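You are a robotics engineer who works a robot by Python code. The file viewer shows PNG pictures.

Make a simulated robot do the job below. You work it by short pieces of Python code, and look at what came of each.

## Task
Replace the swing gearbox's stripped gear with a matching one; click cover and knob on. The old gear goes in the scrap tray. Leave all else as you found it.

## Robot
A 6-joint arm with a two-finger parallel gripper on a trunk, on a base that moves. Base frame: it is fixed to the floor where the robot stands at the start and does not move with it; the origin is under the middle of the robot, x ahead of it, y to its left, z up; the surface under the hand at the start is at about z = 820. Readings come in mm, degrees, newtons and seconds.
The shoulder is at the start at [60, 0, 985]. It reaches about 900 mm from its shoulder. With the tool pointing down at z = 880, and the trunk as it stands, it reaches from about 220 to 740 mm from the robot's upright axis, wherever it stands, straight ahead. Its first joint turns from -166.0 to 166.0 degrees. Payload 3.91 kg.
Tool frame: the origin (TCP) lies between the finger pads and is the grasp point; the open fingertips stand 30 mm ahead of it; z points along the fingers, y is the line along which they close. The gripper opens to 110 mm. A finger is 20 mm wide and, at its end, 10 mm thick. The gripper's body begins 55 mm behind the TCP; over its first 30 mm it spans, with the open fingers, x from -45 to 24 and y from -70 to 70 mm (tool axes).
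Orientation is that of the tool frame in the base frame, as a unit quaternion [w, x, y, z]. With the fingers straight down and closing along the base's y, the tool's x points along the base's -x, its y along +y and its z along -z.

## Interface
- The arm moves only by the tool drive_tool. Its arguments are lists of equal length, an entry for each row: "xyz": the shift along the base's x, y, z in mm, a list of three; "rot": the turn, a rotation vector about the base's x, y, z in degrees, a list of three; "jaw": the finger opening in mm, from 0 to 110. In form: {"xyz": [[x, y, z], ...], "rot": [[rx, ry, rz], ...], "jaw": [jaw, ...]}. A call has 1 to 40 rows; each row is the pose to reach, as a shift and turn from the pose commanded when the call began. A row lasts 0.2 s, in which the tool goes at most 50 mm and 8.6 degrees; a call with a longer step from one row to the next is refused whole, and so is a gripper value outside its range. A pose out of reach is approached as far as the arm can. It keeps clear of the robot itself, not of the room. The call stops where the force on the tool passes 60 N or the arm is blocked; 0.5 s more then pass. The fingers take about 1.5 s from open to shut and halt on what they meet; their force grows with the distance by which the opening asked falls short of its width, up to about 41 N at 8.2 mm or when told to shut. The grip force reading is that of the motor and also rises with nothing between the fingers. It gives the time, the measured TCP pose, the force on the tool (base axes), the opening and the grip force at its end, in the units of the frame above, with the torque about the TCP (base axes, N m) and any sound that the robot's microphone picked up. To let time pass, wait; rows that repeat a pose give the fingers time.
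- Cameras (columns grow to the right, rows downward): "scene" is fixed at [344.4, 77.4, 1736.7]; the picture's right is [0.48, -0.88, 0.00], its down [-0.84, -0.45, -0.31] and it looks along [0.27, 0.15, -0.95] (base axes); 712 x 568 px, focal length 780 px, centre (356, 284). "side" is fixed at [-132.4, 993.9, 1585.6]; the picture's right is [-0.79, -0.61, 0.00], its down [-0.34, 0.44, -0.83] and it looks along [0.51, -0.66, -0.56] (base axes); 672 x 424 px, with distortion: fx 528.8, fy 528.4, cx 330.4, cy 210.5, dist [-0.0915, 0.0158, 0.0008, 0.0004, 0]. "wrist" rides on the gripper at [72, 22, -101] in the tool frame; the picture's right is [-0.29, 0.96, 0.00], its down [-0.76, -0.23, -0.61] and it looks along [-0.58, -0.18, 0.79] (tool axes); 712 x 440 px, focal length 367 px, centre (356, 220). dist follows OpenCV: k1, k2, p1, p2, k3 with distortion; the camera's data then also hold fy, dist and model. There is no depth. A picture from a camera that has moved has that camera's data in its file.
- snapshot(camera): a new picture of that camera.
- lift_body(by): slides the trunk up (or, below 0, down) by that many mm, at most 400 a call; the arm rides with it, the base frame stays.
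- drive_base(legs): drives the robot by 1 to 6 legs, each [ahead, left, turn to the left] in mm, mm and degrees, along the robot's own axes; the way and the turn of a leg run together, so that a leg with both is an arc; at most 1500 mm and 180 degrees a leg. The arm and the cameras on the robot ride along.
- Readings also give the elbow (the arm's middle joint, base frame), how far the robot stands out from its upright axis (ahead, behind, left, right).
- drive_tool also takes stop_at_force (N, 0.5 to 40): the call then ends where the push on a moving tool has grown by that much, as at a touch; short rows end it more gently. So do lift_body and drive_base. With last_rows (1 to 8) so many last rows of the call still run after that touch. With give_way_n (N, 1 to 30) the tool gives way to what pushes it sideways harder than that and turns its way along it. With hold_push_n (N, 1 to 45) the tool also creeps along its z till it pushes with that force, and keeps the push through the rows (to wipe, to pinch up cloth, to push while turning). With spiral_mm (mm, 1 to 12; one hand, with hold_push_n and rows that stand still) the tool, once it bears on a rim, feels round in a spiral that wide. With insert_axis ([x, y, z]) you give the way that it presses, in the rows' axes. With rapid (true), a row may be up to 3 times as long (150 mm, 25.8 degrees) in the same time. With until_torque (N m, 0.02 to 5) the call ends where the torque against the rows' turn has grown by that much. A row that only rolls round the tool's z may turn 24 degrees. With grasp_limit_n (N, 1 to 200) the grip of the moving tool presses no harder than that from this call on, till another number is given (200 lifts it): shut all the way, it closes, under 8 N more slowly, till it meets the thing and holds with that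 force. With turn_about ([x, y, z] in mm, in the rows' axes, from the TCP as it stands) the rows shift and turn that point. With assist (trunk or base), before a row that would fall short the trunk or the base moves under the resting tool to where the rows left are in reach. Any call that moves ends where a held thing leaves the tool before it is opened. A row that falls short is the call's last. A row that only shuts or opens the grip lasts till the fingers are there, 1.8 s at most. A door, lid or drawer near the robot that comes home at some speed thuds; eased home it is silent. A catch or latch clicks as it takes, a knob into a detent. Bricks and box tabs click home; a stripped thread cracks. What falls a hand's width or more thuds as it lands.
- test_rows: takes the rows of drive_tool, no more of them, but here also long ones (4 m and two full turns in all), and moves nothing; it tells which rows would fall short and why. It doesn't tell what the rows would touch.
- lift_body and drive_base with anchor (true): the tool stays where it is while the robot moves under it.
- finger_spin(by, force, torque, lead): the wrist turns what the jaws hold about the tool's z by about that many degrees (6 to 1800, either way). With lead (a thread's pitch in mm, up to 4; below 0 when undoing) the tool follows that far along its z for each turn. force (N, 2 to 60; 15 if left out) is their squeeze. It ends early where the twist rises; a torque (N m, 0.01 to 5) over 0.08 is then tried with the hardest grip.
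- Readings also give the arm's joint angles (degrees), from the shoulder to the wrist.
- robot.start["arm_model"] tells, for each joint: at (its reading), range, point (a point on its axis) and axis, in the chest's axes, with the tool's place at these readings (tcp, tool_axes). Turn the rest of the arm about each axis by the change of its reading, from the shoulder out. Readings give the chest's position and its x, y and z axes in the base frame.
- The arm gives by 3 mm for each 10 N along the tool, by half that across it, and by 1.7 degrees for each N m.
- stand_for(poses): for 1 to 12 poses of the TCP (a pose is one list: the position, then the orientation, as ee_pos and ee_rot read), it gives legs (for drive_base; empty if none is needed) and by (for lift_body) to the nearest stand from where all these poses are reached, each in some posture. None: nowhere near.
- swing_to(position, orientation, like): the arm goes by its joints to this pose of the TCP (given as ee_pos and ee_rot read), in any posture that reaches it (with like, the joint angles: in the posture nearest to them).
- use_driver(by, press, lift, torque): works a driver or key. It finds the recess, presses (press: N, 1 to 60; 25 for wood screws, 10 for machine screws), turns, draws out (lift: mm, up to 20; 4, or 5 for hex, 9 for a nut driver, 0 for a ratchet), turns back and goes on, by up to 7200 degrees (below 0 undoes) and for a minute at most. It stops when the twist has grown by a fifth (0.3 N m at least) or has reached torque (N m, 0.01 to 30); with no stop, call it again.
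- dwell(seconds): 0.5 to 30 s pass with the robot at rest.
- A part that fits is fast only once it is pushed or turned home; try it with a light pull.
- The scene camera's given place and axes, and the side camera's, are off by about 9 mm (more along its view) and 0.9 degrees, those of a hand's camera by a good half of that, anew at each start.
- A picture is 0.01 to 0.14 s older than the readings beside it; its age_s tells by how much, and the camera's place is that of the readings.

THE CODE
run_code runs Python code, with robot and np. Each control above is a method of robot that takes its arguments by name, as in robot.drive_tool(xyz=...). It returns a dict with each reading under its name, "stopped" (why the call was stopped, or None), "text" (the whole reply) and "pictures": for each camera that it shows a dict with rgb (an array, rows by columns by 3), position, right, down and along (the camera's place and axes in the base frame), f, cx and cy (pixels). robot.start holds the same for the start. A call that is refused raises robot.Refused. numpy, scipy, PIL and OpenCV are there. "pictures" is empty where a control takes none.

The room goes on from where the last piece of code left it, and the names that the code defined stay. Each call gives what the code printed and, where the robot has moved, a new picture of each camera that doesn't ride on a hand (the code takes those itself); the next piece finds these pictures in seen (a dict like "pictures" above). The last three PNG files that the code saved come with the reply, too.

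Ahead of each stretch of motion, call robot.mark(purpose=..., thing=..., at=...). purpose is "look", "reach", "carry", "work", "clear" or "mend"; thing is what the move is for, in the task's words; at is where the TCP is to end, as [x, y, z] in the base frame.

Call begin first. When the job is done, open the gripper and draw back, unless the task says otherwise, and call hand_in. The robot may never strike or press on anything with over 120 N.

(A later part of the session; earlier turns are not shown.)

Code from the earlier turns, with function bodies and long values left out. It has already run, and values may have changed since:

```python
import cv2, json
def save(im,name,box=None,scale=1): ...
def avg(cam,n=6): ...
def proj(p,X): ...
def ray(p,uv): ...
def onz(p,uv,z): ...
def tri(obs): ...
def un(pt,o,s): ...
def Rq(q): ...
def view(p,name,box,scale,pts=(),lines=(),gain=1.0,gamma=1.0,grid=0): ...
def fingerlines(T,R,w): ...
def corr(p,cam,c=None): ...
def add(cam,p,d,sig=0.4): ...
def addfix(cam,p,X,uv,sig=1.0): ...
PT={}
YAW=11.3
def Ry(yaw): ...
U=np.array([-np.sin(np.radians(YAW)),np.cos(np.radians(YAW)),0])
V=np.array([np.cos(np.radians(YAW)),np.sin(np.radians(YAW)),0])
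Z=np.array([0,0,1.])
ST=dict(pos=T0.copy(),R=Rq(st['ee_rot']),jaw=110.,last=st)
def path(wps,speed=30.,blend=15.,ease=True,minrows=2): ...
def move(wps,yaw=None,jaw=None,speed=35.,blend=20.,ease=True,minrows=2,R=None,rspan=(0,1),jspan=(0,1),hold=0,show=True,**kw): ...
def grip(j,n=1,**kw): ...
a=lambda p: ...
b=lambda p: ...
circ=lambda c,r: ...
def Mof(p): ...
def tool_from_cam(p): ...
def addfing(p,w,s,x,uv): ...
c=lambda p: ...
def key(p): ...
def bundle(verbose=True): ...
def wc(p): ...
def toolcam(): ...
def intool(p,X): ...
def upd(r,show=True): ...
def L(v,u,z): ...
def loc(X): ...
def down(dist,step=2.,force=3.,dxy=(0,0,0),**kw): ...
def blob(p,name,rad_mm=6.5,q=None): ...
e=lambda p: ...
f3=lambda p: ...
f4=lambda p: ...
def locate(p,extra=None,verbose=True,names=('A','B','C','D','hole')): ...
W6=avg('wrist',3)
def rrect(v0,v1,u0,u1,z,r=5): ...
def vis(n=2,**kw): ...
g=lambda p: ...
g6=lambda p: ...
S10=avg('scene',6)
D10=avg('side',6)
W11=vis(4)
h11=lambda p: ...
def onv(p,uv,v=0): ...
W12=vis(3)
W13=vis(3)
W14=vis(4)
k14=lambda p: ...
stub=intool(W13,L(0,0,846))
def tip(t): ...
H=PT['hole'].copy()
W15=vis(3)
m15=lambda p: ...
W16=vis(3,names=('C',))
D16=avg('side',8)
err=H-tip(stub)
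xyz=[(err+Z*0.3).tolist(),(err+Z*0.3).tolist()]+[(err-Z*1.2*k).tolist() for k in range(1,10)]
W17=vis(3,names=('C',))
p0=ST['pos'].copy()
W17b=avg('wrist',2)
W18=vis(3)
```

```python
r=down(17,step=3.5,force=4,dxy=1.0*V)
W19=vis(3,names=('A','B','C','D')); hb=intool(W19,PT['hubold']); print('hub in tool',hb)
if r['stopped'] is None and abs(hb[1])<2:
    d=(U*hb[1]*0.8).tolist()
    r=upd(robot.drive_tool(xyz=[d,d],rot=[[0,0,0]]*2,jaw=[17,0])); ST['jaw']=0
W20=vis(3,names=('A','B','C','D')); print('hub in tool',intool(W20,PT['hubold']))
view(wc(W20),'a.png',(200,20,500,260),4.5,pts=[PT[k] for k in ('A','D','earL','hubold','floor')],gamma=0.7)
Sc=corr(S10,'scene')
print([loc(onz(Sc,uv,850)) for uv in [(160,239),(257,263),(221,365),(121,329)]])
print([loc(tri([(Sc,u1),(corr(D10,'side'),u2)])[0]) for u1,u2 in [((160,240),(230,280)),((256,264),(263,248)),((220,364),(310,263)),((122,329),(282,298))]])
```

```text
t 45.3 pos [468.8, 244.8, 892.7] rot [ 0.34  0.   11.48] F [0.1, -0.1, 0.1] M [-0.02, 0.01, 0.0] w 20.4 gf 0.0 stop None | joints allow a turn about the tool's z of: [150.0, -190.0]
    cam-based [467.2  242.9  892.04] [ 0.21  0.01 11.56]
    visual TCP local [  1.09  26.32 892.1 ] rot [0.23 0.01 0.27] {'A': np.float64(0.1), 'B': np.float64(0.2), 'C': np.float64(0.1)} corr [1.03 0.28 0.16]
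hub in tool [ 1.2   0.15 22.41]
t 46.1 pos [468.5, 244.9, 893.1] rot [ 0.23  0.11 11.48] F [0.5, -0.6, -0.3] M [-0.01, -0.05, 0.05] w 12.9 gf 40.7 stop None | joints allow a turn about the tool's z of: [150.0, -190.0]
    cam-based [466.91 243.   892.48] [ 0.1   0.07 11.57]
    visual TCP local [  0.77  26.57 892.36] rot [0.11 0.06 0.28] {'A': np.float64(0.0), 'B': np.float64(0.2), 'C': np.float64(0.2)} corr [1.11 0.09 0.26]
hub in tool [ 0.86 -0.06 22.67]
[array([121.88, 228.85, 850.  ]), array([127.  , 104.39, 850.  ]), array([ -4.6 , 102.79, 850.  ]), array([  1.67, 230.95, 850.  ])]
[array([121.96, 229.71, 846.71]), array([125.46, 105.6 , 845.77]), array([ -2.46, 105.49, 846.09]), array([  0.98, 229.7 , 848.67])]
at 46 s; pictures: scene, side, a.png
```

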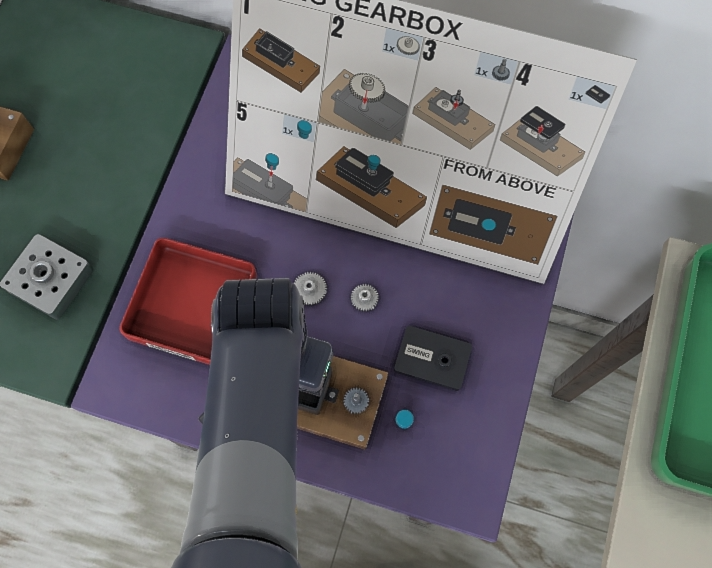

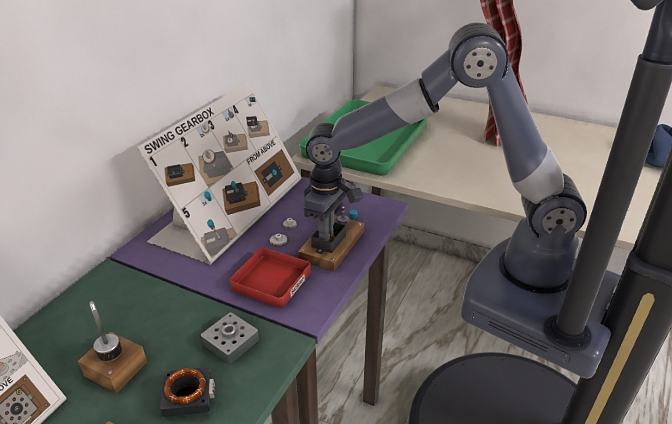

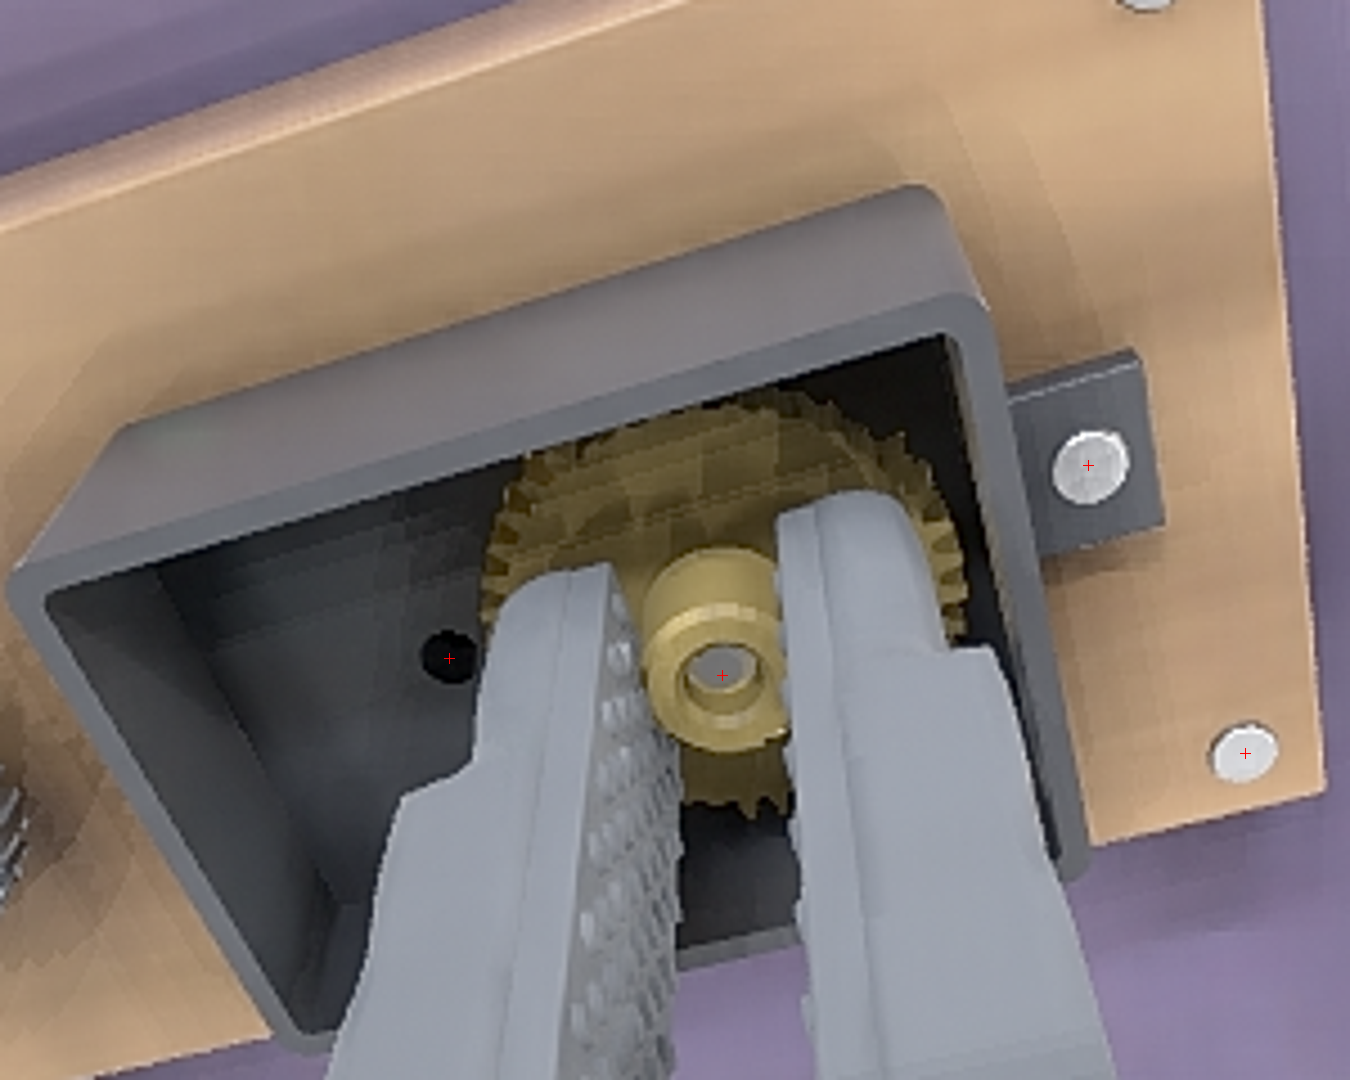

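```python
robot.mark(purpose='carry',thing='stripped gear',at=L(62,162,861).round(1).tolist())
zs=[2,5,9,14,19,24,29,34]
r=upd(robot.drive_tool(xyz=[[0,0,z] for z in zs],rot=[[0,0,0]]*len(zs),jaw=[0]*len(zs),stop_at_force=15))
W21=vis(3,names=('A','B','C','D'))
view(wc(W21),'a.png',(200,20,500,260),4.5,pts=[PT[k] for k in ('A','D','earL','hubold','floor')],gamma=0.7)
if r['stopped'] is None and r['grip_width']>10:
    p0=ST['pos'].copy()
    r=move([p0+Z*10,L(62,162,930),L(62,162,870)],yaw=YAW,speed=35,blend=35)
    r=down(16,step=1.8,force=2.5)
    W22=avg('wrist',2); view(wc(W22),'b.png',(0,0,712,440),1.6)
    S22=avg('scene',6); view(S22,'c.png',(240,255,400,425),7,gamma=0.7)
```

```text
t 48.1 pos [467.0, 243.2, 926.7] rot [ 0.23  0.11 11.48] F [-0.1, -0.2, -0.2] M [-0.02, 0.0, 0.0] w 12.9 gf 41.0 stop None | joints allow a turn about the tool's z of: [150.0, -190.0]
    cam-based [466.11 243.88 926.97] [ 0.07  0.01 11.52]
    visual TCP local [ -0.45  26.13 926.  ] rot [0.05 0.02 0.22] {'A': np.float64(0.1), 'B': np.float64(0.1), 'C': np.float64(0.2)} corr [-0.42 -0.51  0.83]
t 50.4 pos [502.8, 389.3, 868.1] rot [ 0.23  0.11 11.48] F [0.1, -0.7, -1.1] M [-0.01, -0.02, 0.0] w 12.9 gf 40.8 stop None | joints allow a turn about the tool's z of: [140.0, -200.0]
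    cam-based [502.72 390.18 869.3 ] [ 0.09  0.06 11.5 ]
t 52.4 pos [502.2, 389.5, 861.8] rot [ 0.23  0.11 11.48] F [1.0, 0.1, 0.8] M [0.0, -0.03, 0.01] w 12.9 gf 41.3 stop stopped in row 7: the force on the tool changed by as much as was asked; the commanded pose now lies on the row's line, as far along as the tool got | joints allow a turn about the tool's z of: [140.0, -200.0] / stopped in row 7: the force on the tool changed by as much as was asked; the commanded pose now lies on the row's line, as far along as the tool got
    cam-based [501.41 390.22 860.52] [ 0.09  0.12 11.53]
at 52 s; pictures: scene, side, a.png, b.png, c.png
```

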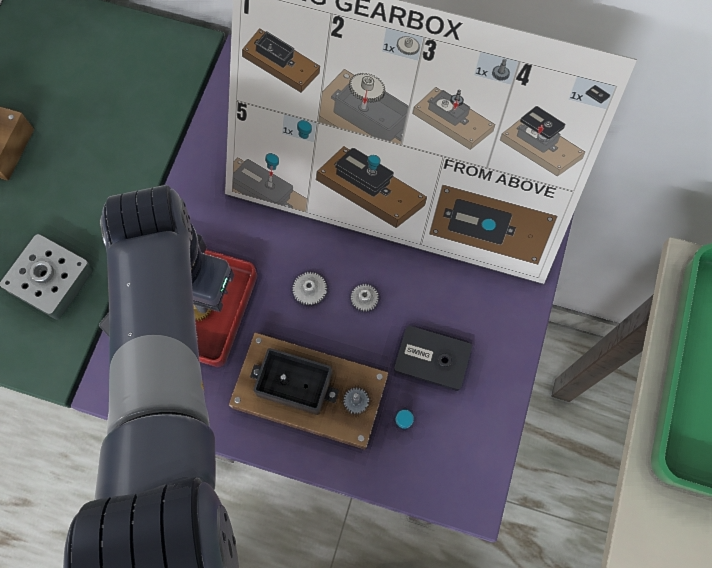

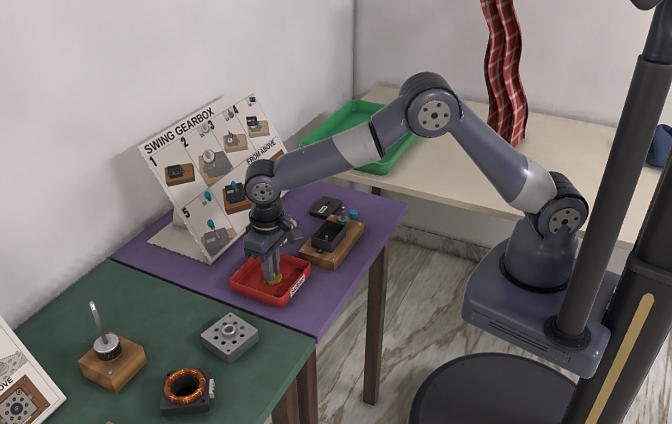

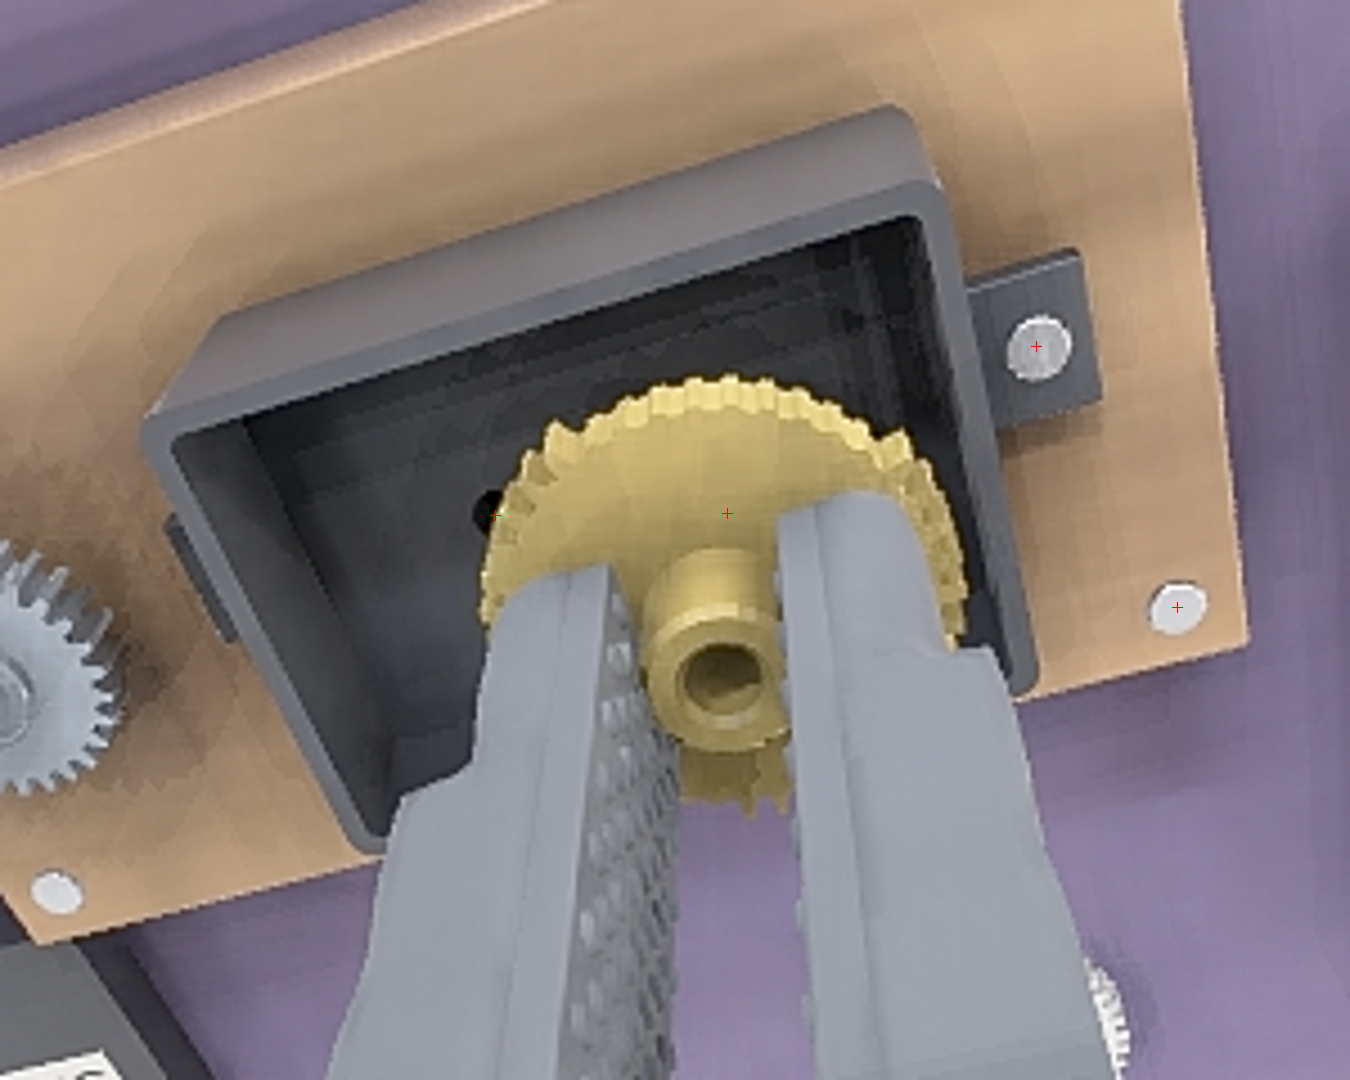

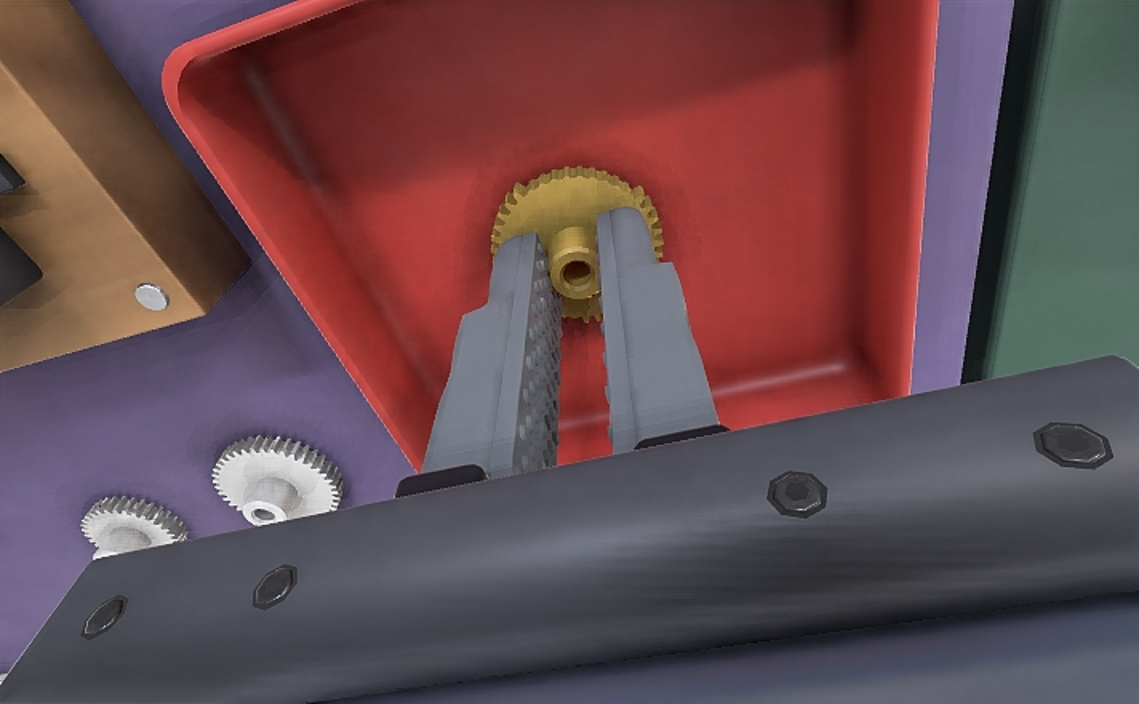

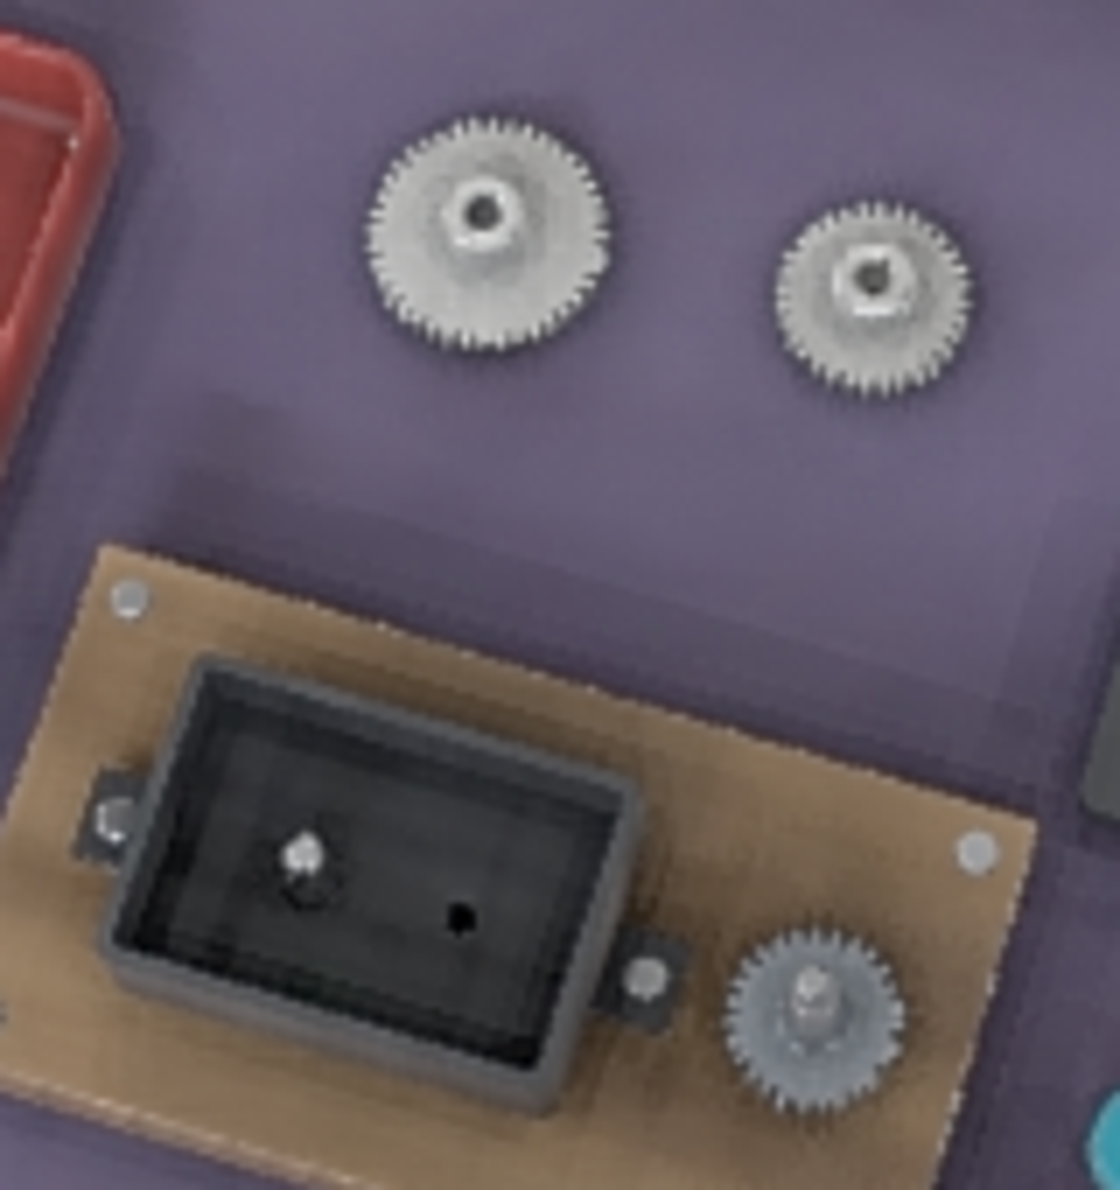

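```python
robot.mark(purpose='clear',thing='stripped gear',at=(ST['pos']+Z*40).round(1).tolist())
p0=ST['pos'].copy()
grip(26)
robot.mark(purpose='reach',thing='matching gear',at=[584.6,278.7,857.5])
B0=np.array([PT['big'][0],PT['big'][1],0])
r=move([ST['pos']+Z*48,B0+Z*905,B0+Z*882],yaw=YAW,jaw=34,speed=32,blend=25,hold=1)
W23=avg('wrist',4)
q=wc(W23)
view(q,'a.png',(200,20,500,260),4.5,pts=[PT['big'],PT['small']],lines=[circ(PT['big'],7),circ(PT['big']-10*Z,21)],gamma=1.3)
def polar(p,c,r0,r1,q=None,n=1440,m=40):
    q=q or wc(p); th=np.arange(n)*2*np.pi/n; rr=np.linspace(r1,r0,m)
    X=c+rr[:,None,None]*(np.cos(th)[None,:,None]*V+np.sin(th)[None,:,None]*U)
    uv=proj(q,X.reshape(-1,3)).reshape(m,n,2).astype(np.float32)-0.5
    return cv2.remap(np.asarray(p['rgb'],np.float32),uv[...,0],uv[...,1],cv2.INTER_CUBIC)
cold=PT['hubold']-10*Z
rows=[polar(p,cold,16,24,m=80) for p in (W11,W12,W13,W14,W18)]+[polar(W6,PT['big']-10*Z,16,24,m=80),polar(W23,PT['big']-10*Z,16,24,m=80)]
im=np.concatenate(rows,0); im=255*(np.clip(im,0,255)/255)**0.7
im[:,::180]=[255,0,0]
save(im,'b.png')
```

```text
t 53.0 pos [502.4, 389.0, 861.4] rot [ 0.23 -0.11 11.14] F [-0.6, 0.2, 0.4] M [0.02, 0.0, 0.01] w 25.8 gf 0.1 stop None | mean force: [-0.06, 0.18, 0.3] / joints allow a turn about the tool's z of: [140.0, -200.0]
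    cam-based [501.18 389.96 861.01] [ 0.16 -0.11 11.2 ]
t 55.5 pos [587.1, 278.2, 881.8] rot [ 0.    0.23 11.25] F [0.6, -0.1, -1.1] M [0.01, 0.02, 0.0] w 33.5 gf 0.0 stop None | joints allow a turn about the tool's z of: [150.0, -180.0]
    cam-based [586.24 279.05 881.81] [-0.   -0.01 11.27]
at 55 s; pictures: scene, side, a.png, b.png
```

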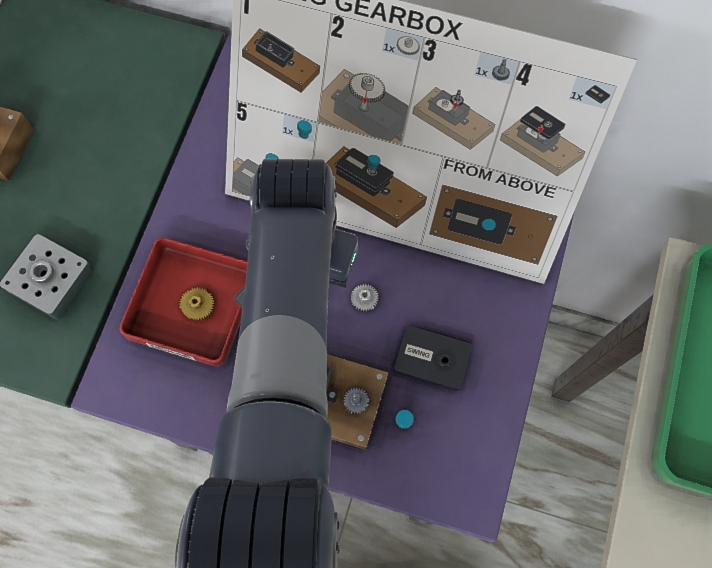

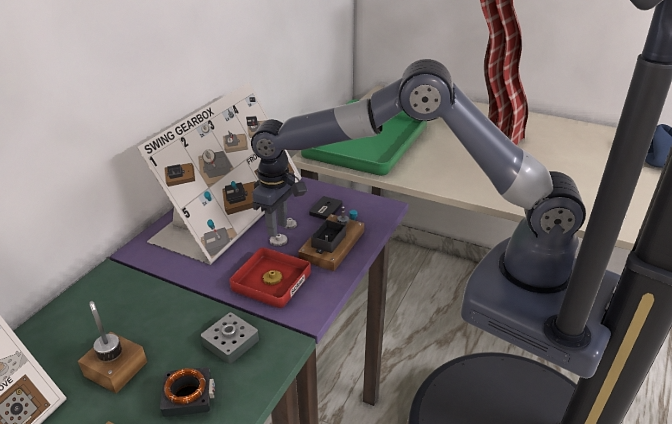

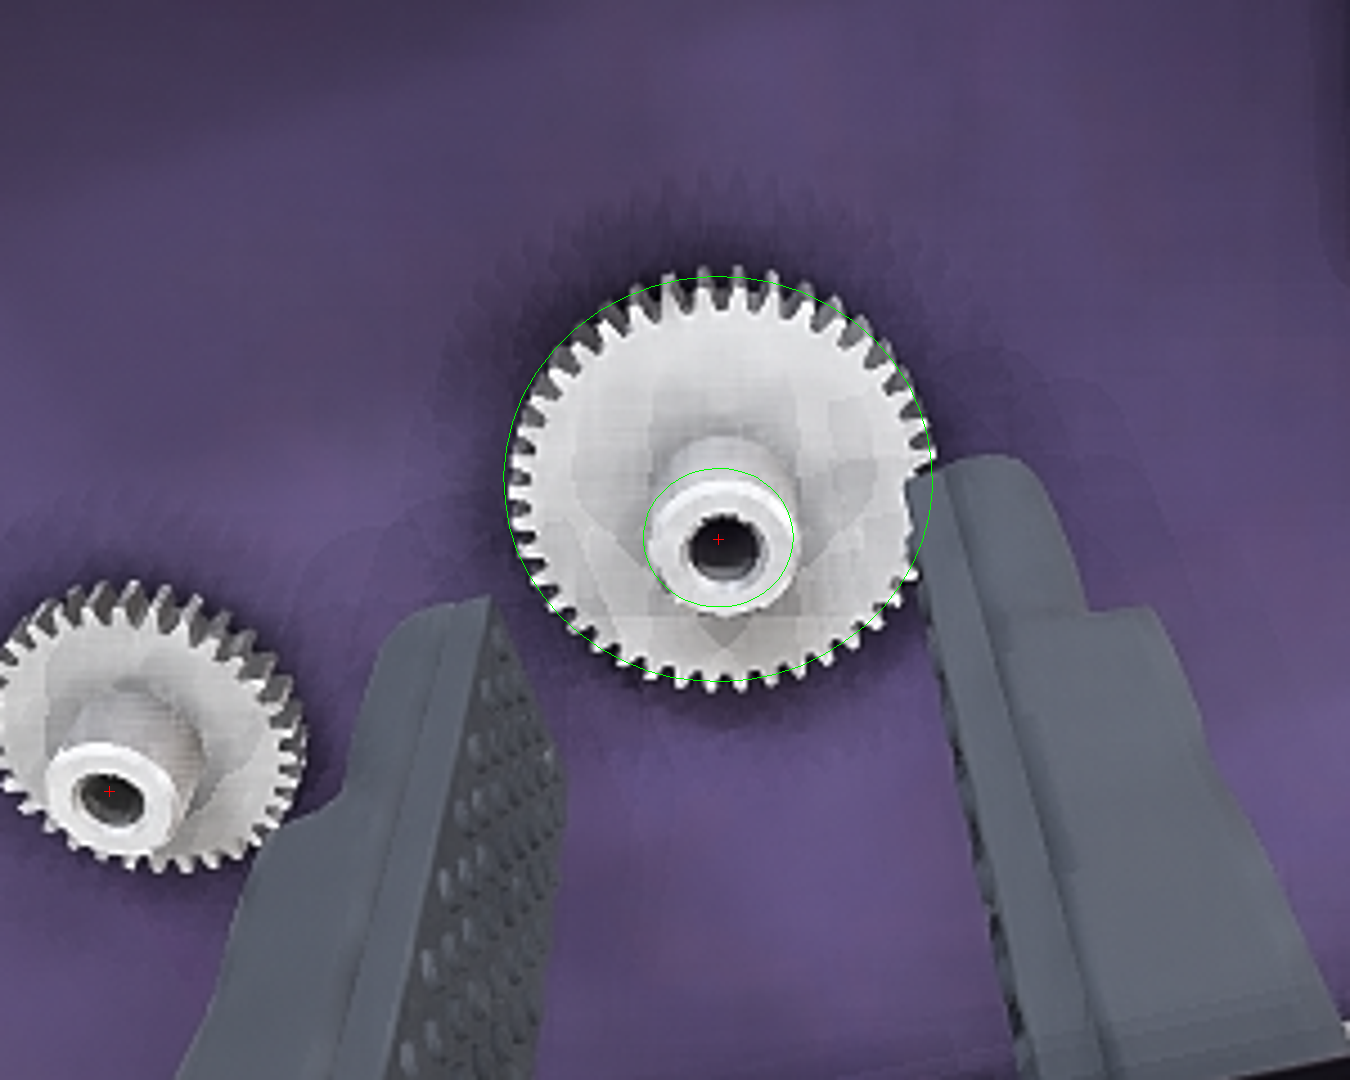

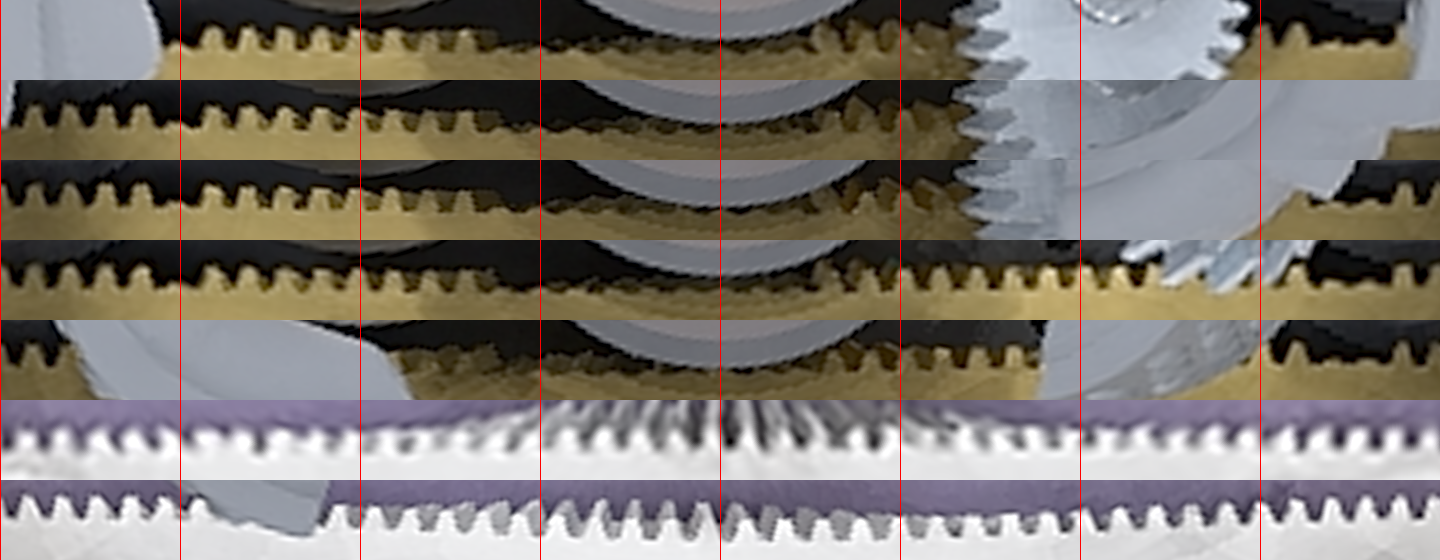

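```python
from scipy.optimize import minimize
def phase(p,c,N,r0,r1,sect,q=None,ch=None):
    q=q or wc(p); th=np.arange(1440)*2*np.pi/1440; deg=np.degrees(th)
    msk=np.zeros(1440,bool)
    for a0,a1 in sect: msk|=((deg-a0)%360)<(a1-a0)
    def F(d):
        im=polar(p,c+d[0]*V+d[1]*U,r0,r1,q=q,m=6).mean((0,2)); im=np.log(im+5)
        hp=im-cv2.blur(np.tile(im,3)[None],(int(1440/N)|1,1))[0,1440:2880]
        return (hp*np.exp(1j*N*th))[msk].mean()
    s=minimize(lambda d:-abs(F(d))*(1-0.02*(d@d)),[0.05,0.05],method='Nelder-Mead',options=dict(initial_simplex=[[0,0],[.4,0],[0,.4]]))
    z=F(s.x); return np.degrees(np.angle(z))/N,s.x,abs(z)
print('old',phase(W14,cold,40,19.5,20.5,[(-12,40),(48,122),(215,282)]))
n23=lambda p:un(p,(200,20),4.5)
cb=onz(q,n23((724,547)),PT['big'][2]); print('big',cb,'in tool',intool(W23,cb))
for N in (38,39,40,41,42): print(N,phase(W23,cb-10*Z,N,19.5,20.5,[(-120,45),(85,240)]))
for p in (W11,W12): 
    for N in (28,): print('disc',N,phase(p,L(0,0.1,867),N,13.5,14.5,[(130,350)]))
```

```text
code37:8: RuntimeWarning: invalid value encountered in log
  im=polar(p,c+d[0]*V+d[1]*U,r0,r1,q=q,m=6).mean((0,2)); im=np.log(im+5)
old (np.float64(0.03029015432208283), array([ 0.29, -0.13]), np.float64(0.5803603205676623))
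big [585.37 279.17 835.31] in tool [ 0.83  0.3  46.5 ]
38 (np.float64(1.218662275586069), array([ 0.62, -1.18]), np.float64(0.15485210552423506))
39 (np.float64(-2.7446057432985778), array([1.  , 0.13]), np.float64(0.20316572860415702))
40 (np.float64(-2.253571600634518), array([ 0.22, -0.03]), np.float64(0.31765098497342237))
41 (np.float64(4.34991471029231), array([0.28, 0.63]), np.float64(0.18709554567363057))
42 (np.float64(-2.9192306582548793), array([-1.13,  0.33]), np.float64(0.1020865984048801))
disc 28 (np.float64(-0.21109787336479682), array([0.47, 0.06]), np.float64(0.19088803260052176))
disc 28 (np.float64(0.7803230290352359), array([0.28, 0.12]), np.float64(0.07129814443711116))
at 55 s; pictures: none, as the robot has not moved
```

```python
ST['pos'],ST['R']=tool_from_cam(W23)
hb=intool(W23,cb); cur=ST['pos']+ST['R'].apply(hb)
r=move(cur+Z*22.0-0.3*V,yaw=YAW-2.25,jaw=21,speed=12,hold=1)
W24=avg('wrist',3); tc=toolcam()
def tool_on_z(uv,zt): return onz(tc,uv,zt)
view(wc(W24),'a.png',(260,60,460,240),6,pts=[cb],gamma=1.3)
print(intool(W24,cb))
```

```text
t 57.0 pos [585.1, 278.8, 857.7] rot [-0.11  0.    9.06] F [-0.2, 0.5, 0.3] M [-0.02, 0.01, -0.03] w 21.0 gf 0.1 stop None | joints allow a turn about the tool's z of: [150.0, -190.0]
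    cam-based [583.88 279.22 857.03] [-0.16  0.02  9.01]
[-1.47 -0.22 21.71]
at 57 s; pictures: scene, side, a.png
```

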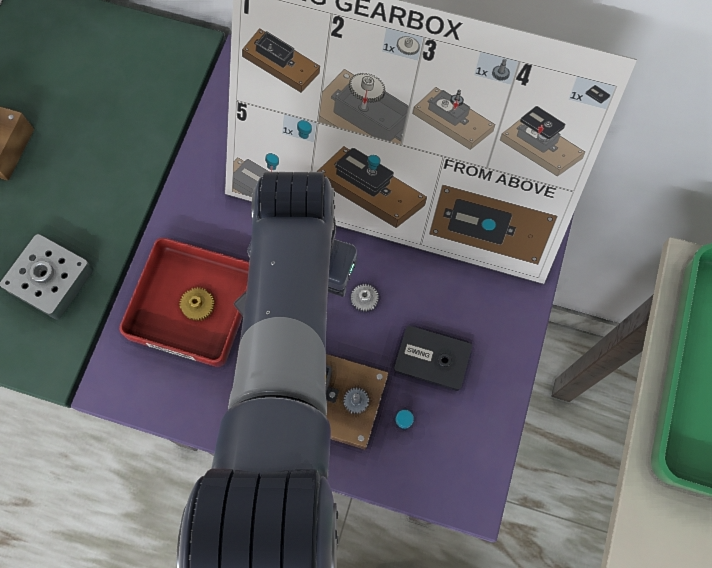

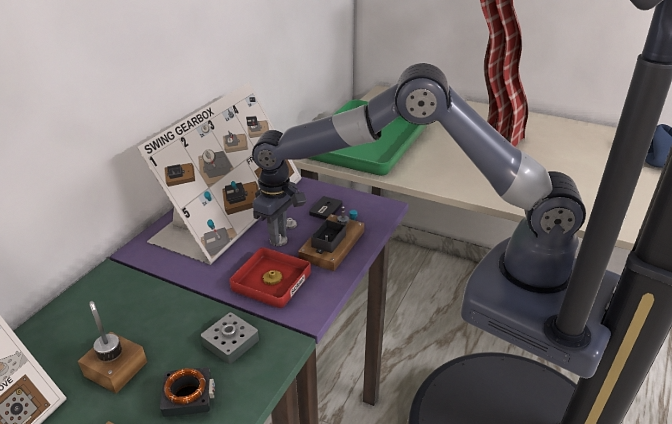

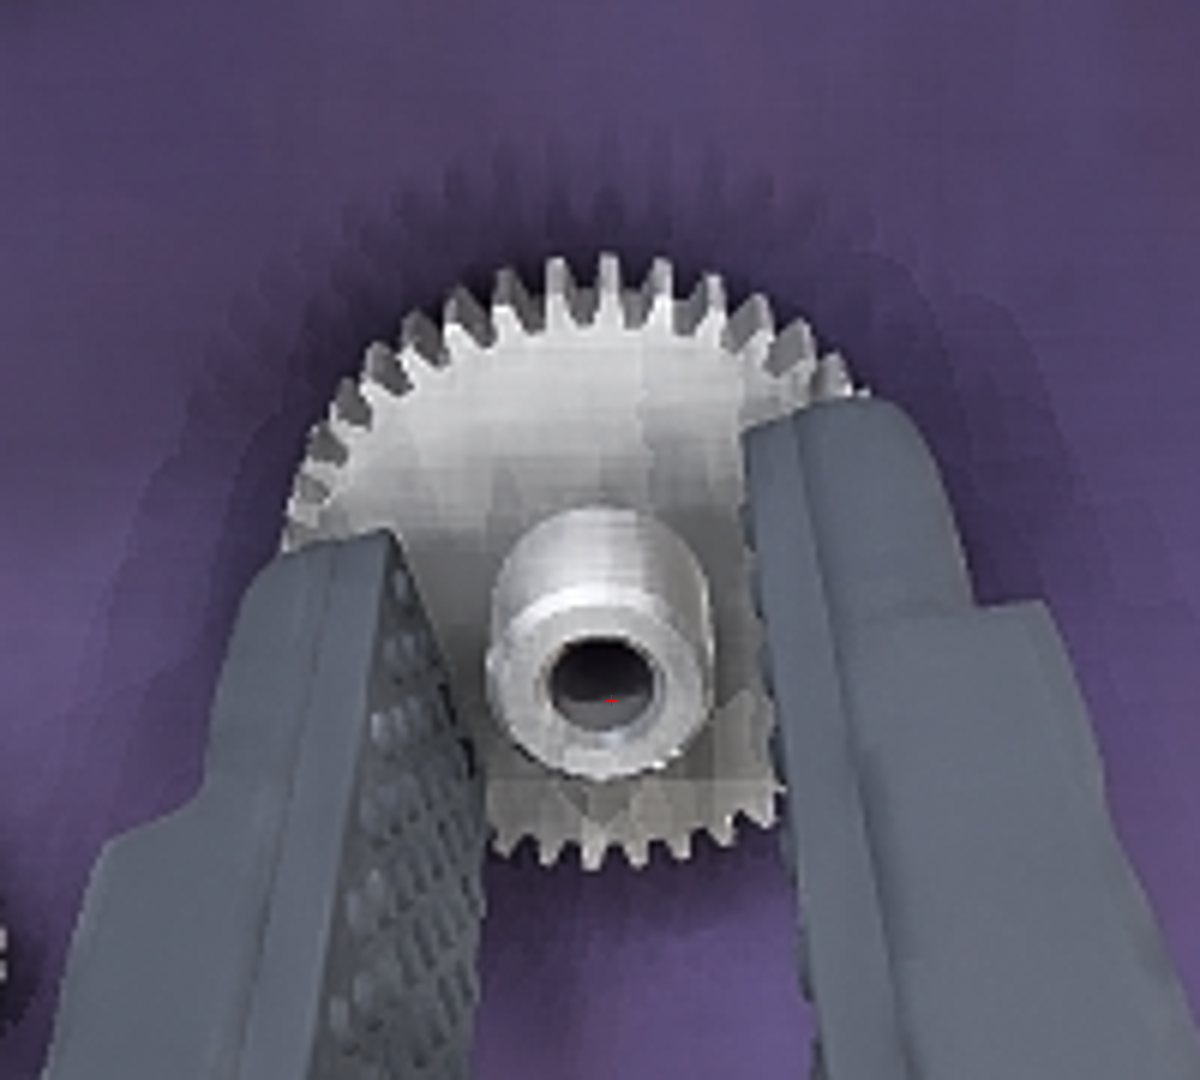

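```python
d=(-0.4*U).tolist()
r=upd(robot.drive_tool(xyz=[d,d],rot=[[0,0,0]]*2,jaw=[17,0])); ST['jaw']=0
W25=avg('wrist',3); T25=ST['pos'].copy()
robot.mark(purpose='carry',thing='matching gear',at=L(0,26.5,892).round(1).tolist())
r=move([ST['pos']+Z*75,L(0,26.5,934),L(0,26.5,917)],yaw=YAW,speed=28,blend=30,hold=1)
W26=vis(4,names=('A','B','C','D'))
view(W25,'a.png',(260,60,460,240),6,gamma=1.3)
view(wc(W26),'b.png',(260,60,460,240),6,gamma=1.3)
view(wc(W26),'c.png',(130,0,560,300),3,pts=[PT[k] for k in ('A','B','C','D','earL','hubold','floor')],gamma=0.8)
```

```text
t 57.8 pos [585.1, 279.0, 857.4] rot [-0.23  0.11  8.95] F [0.0, -0.1, -0.3] M [-0.02, 0.03, 0.0] w 12.9 gf 41.0 stop None | joints allow a turn about the tool's z of: [150.0, -190.0]
    cam-based [585.4  277.7  857.09] [-0.29  0.07  9.01]
t 60.4 pos [465.3, 242.5, 918.9] rot [ 0.34 -0.11 11.25] F [-0.5, 0.3, -0.3] M [0.01, 0.0, 0.01] w 12.9 gf 40.6 stop None | joints allow a turn about the tool's z of: [150.0, -190.0]
    cam-based [464.54 242.86 918.06] [ 0.16 -0.08 11.44]
    visual TCP local [ -2.06  26.19 917.79] rot [ 0.2  -0.08  0.09] {'A': np.float64(0.1), 'B': np.float64(0.3), 'C': np.float64(0.2)} corr [ 0.34 -0.18  0.22]
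at 60 s; pictures: scene, side, a.png, b.png, c.png
```

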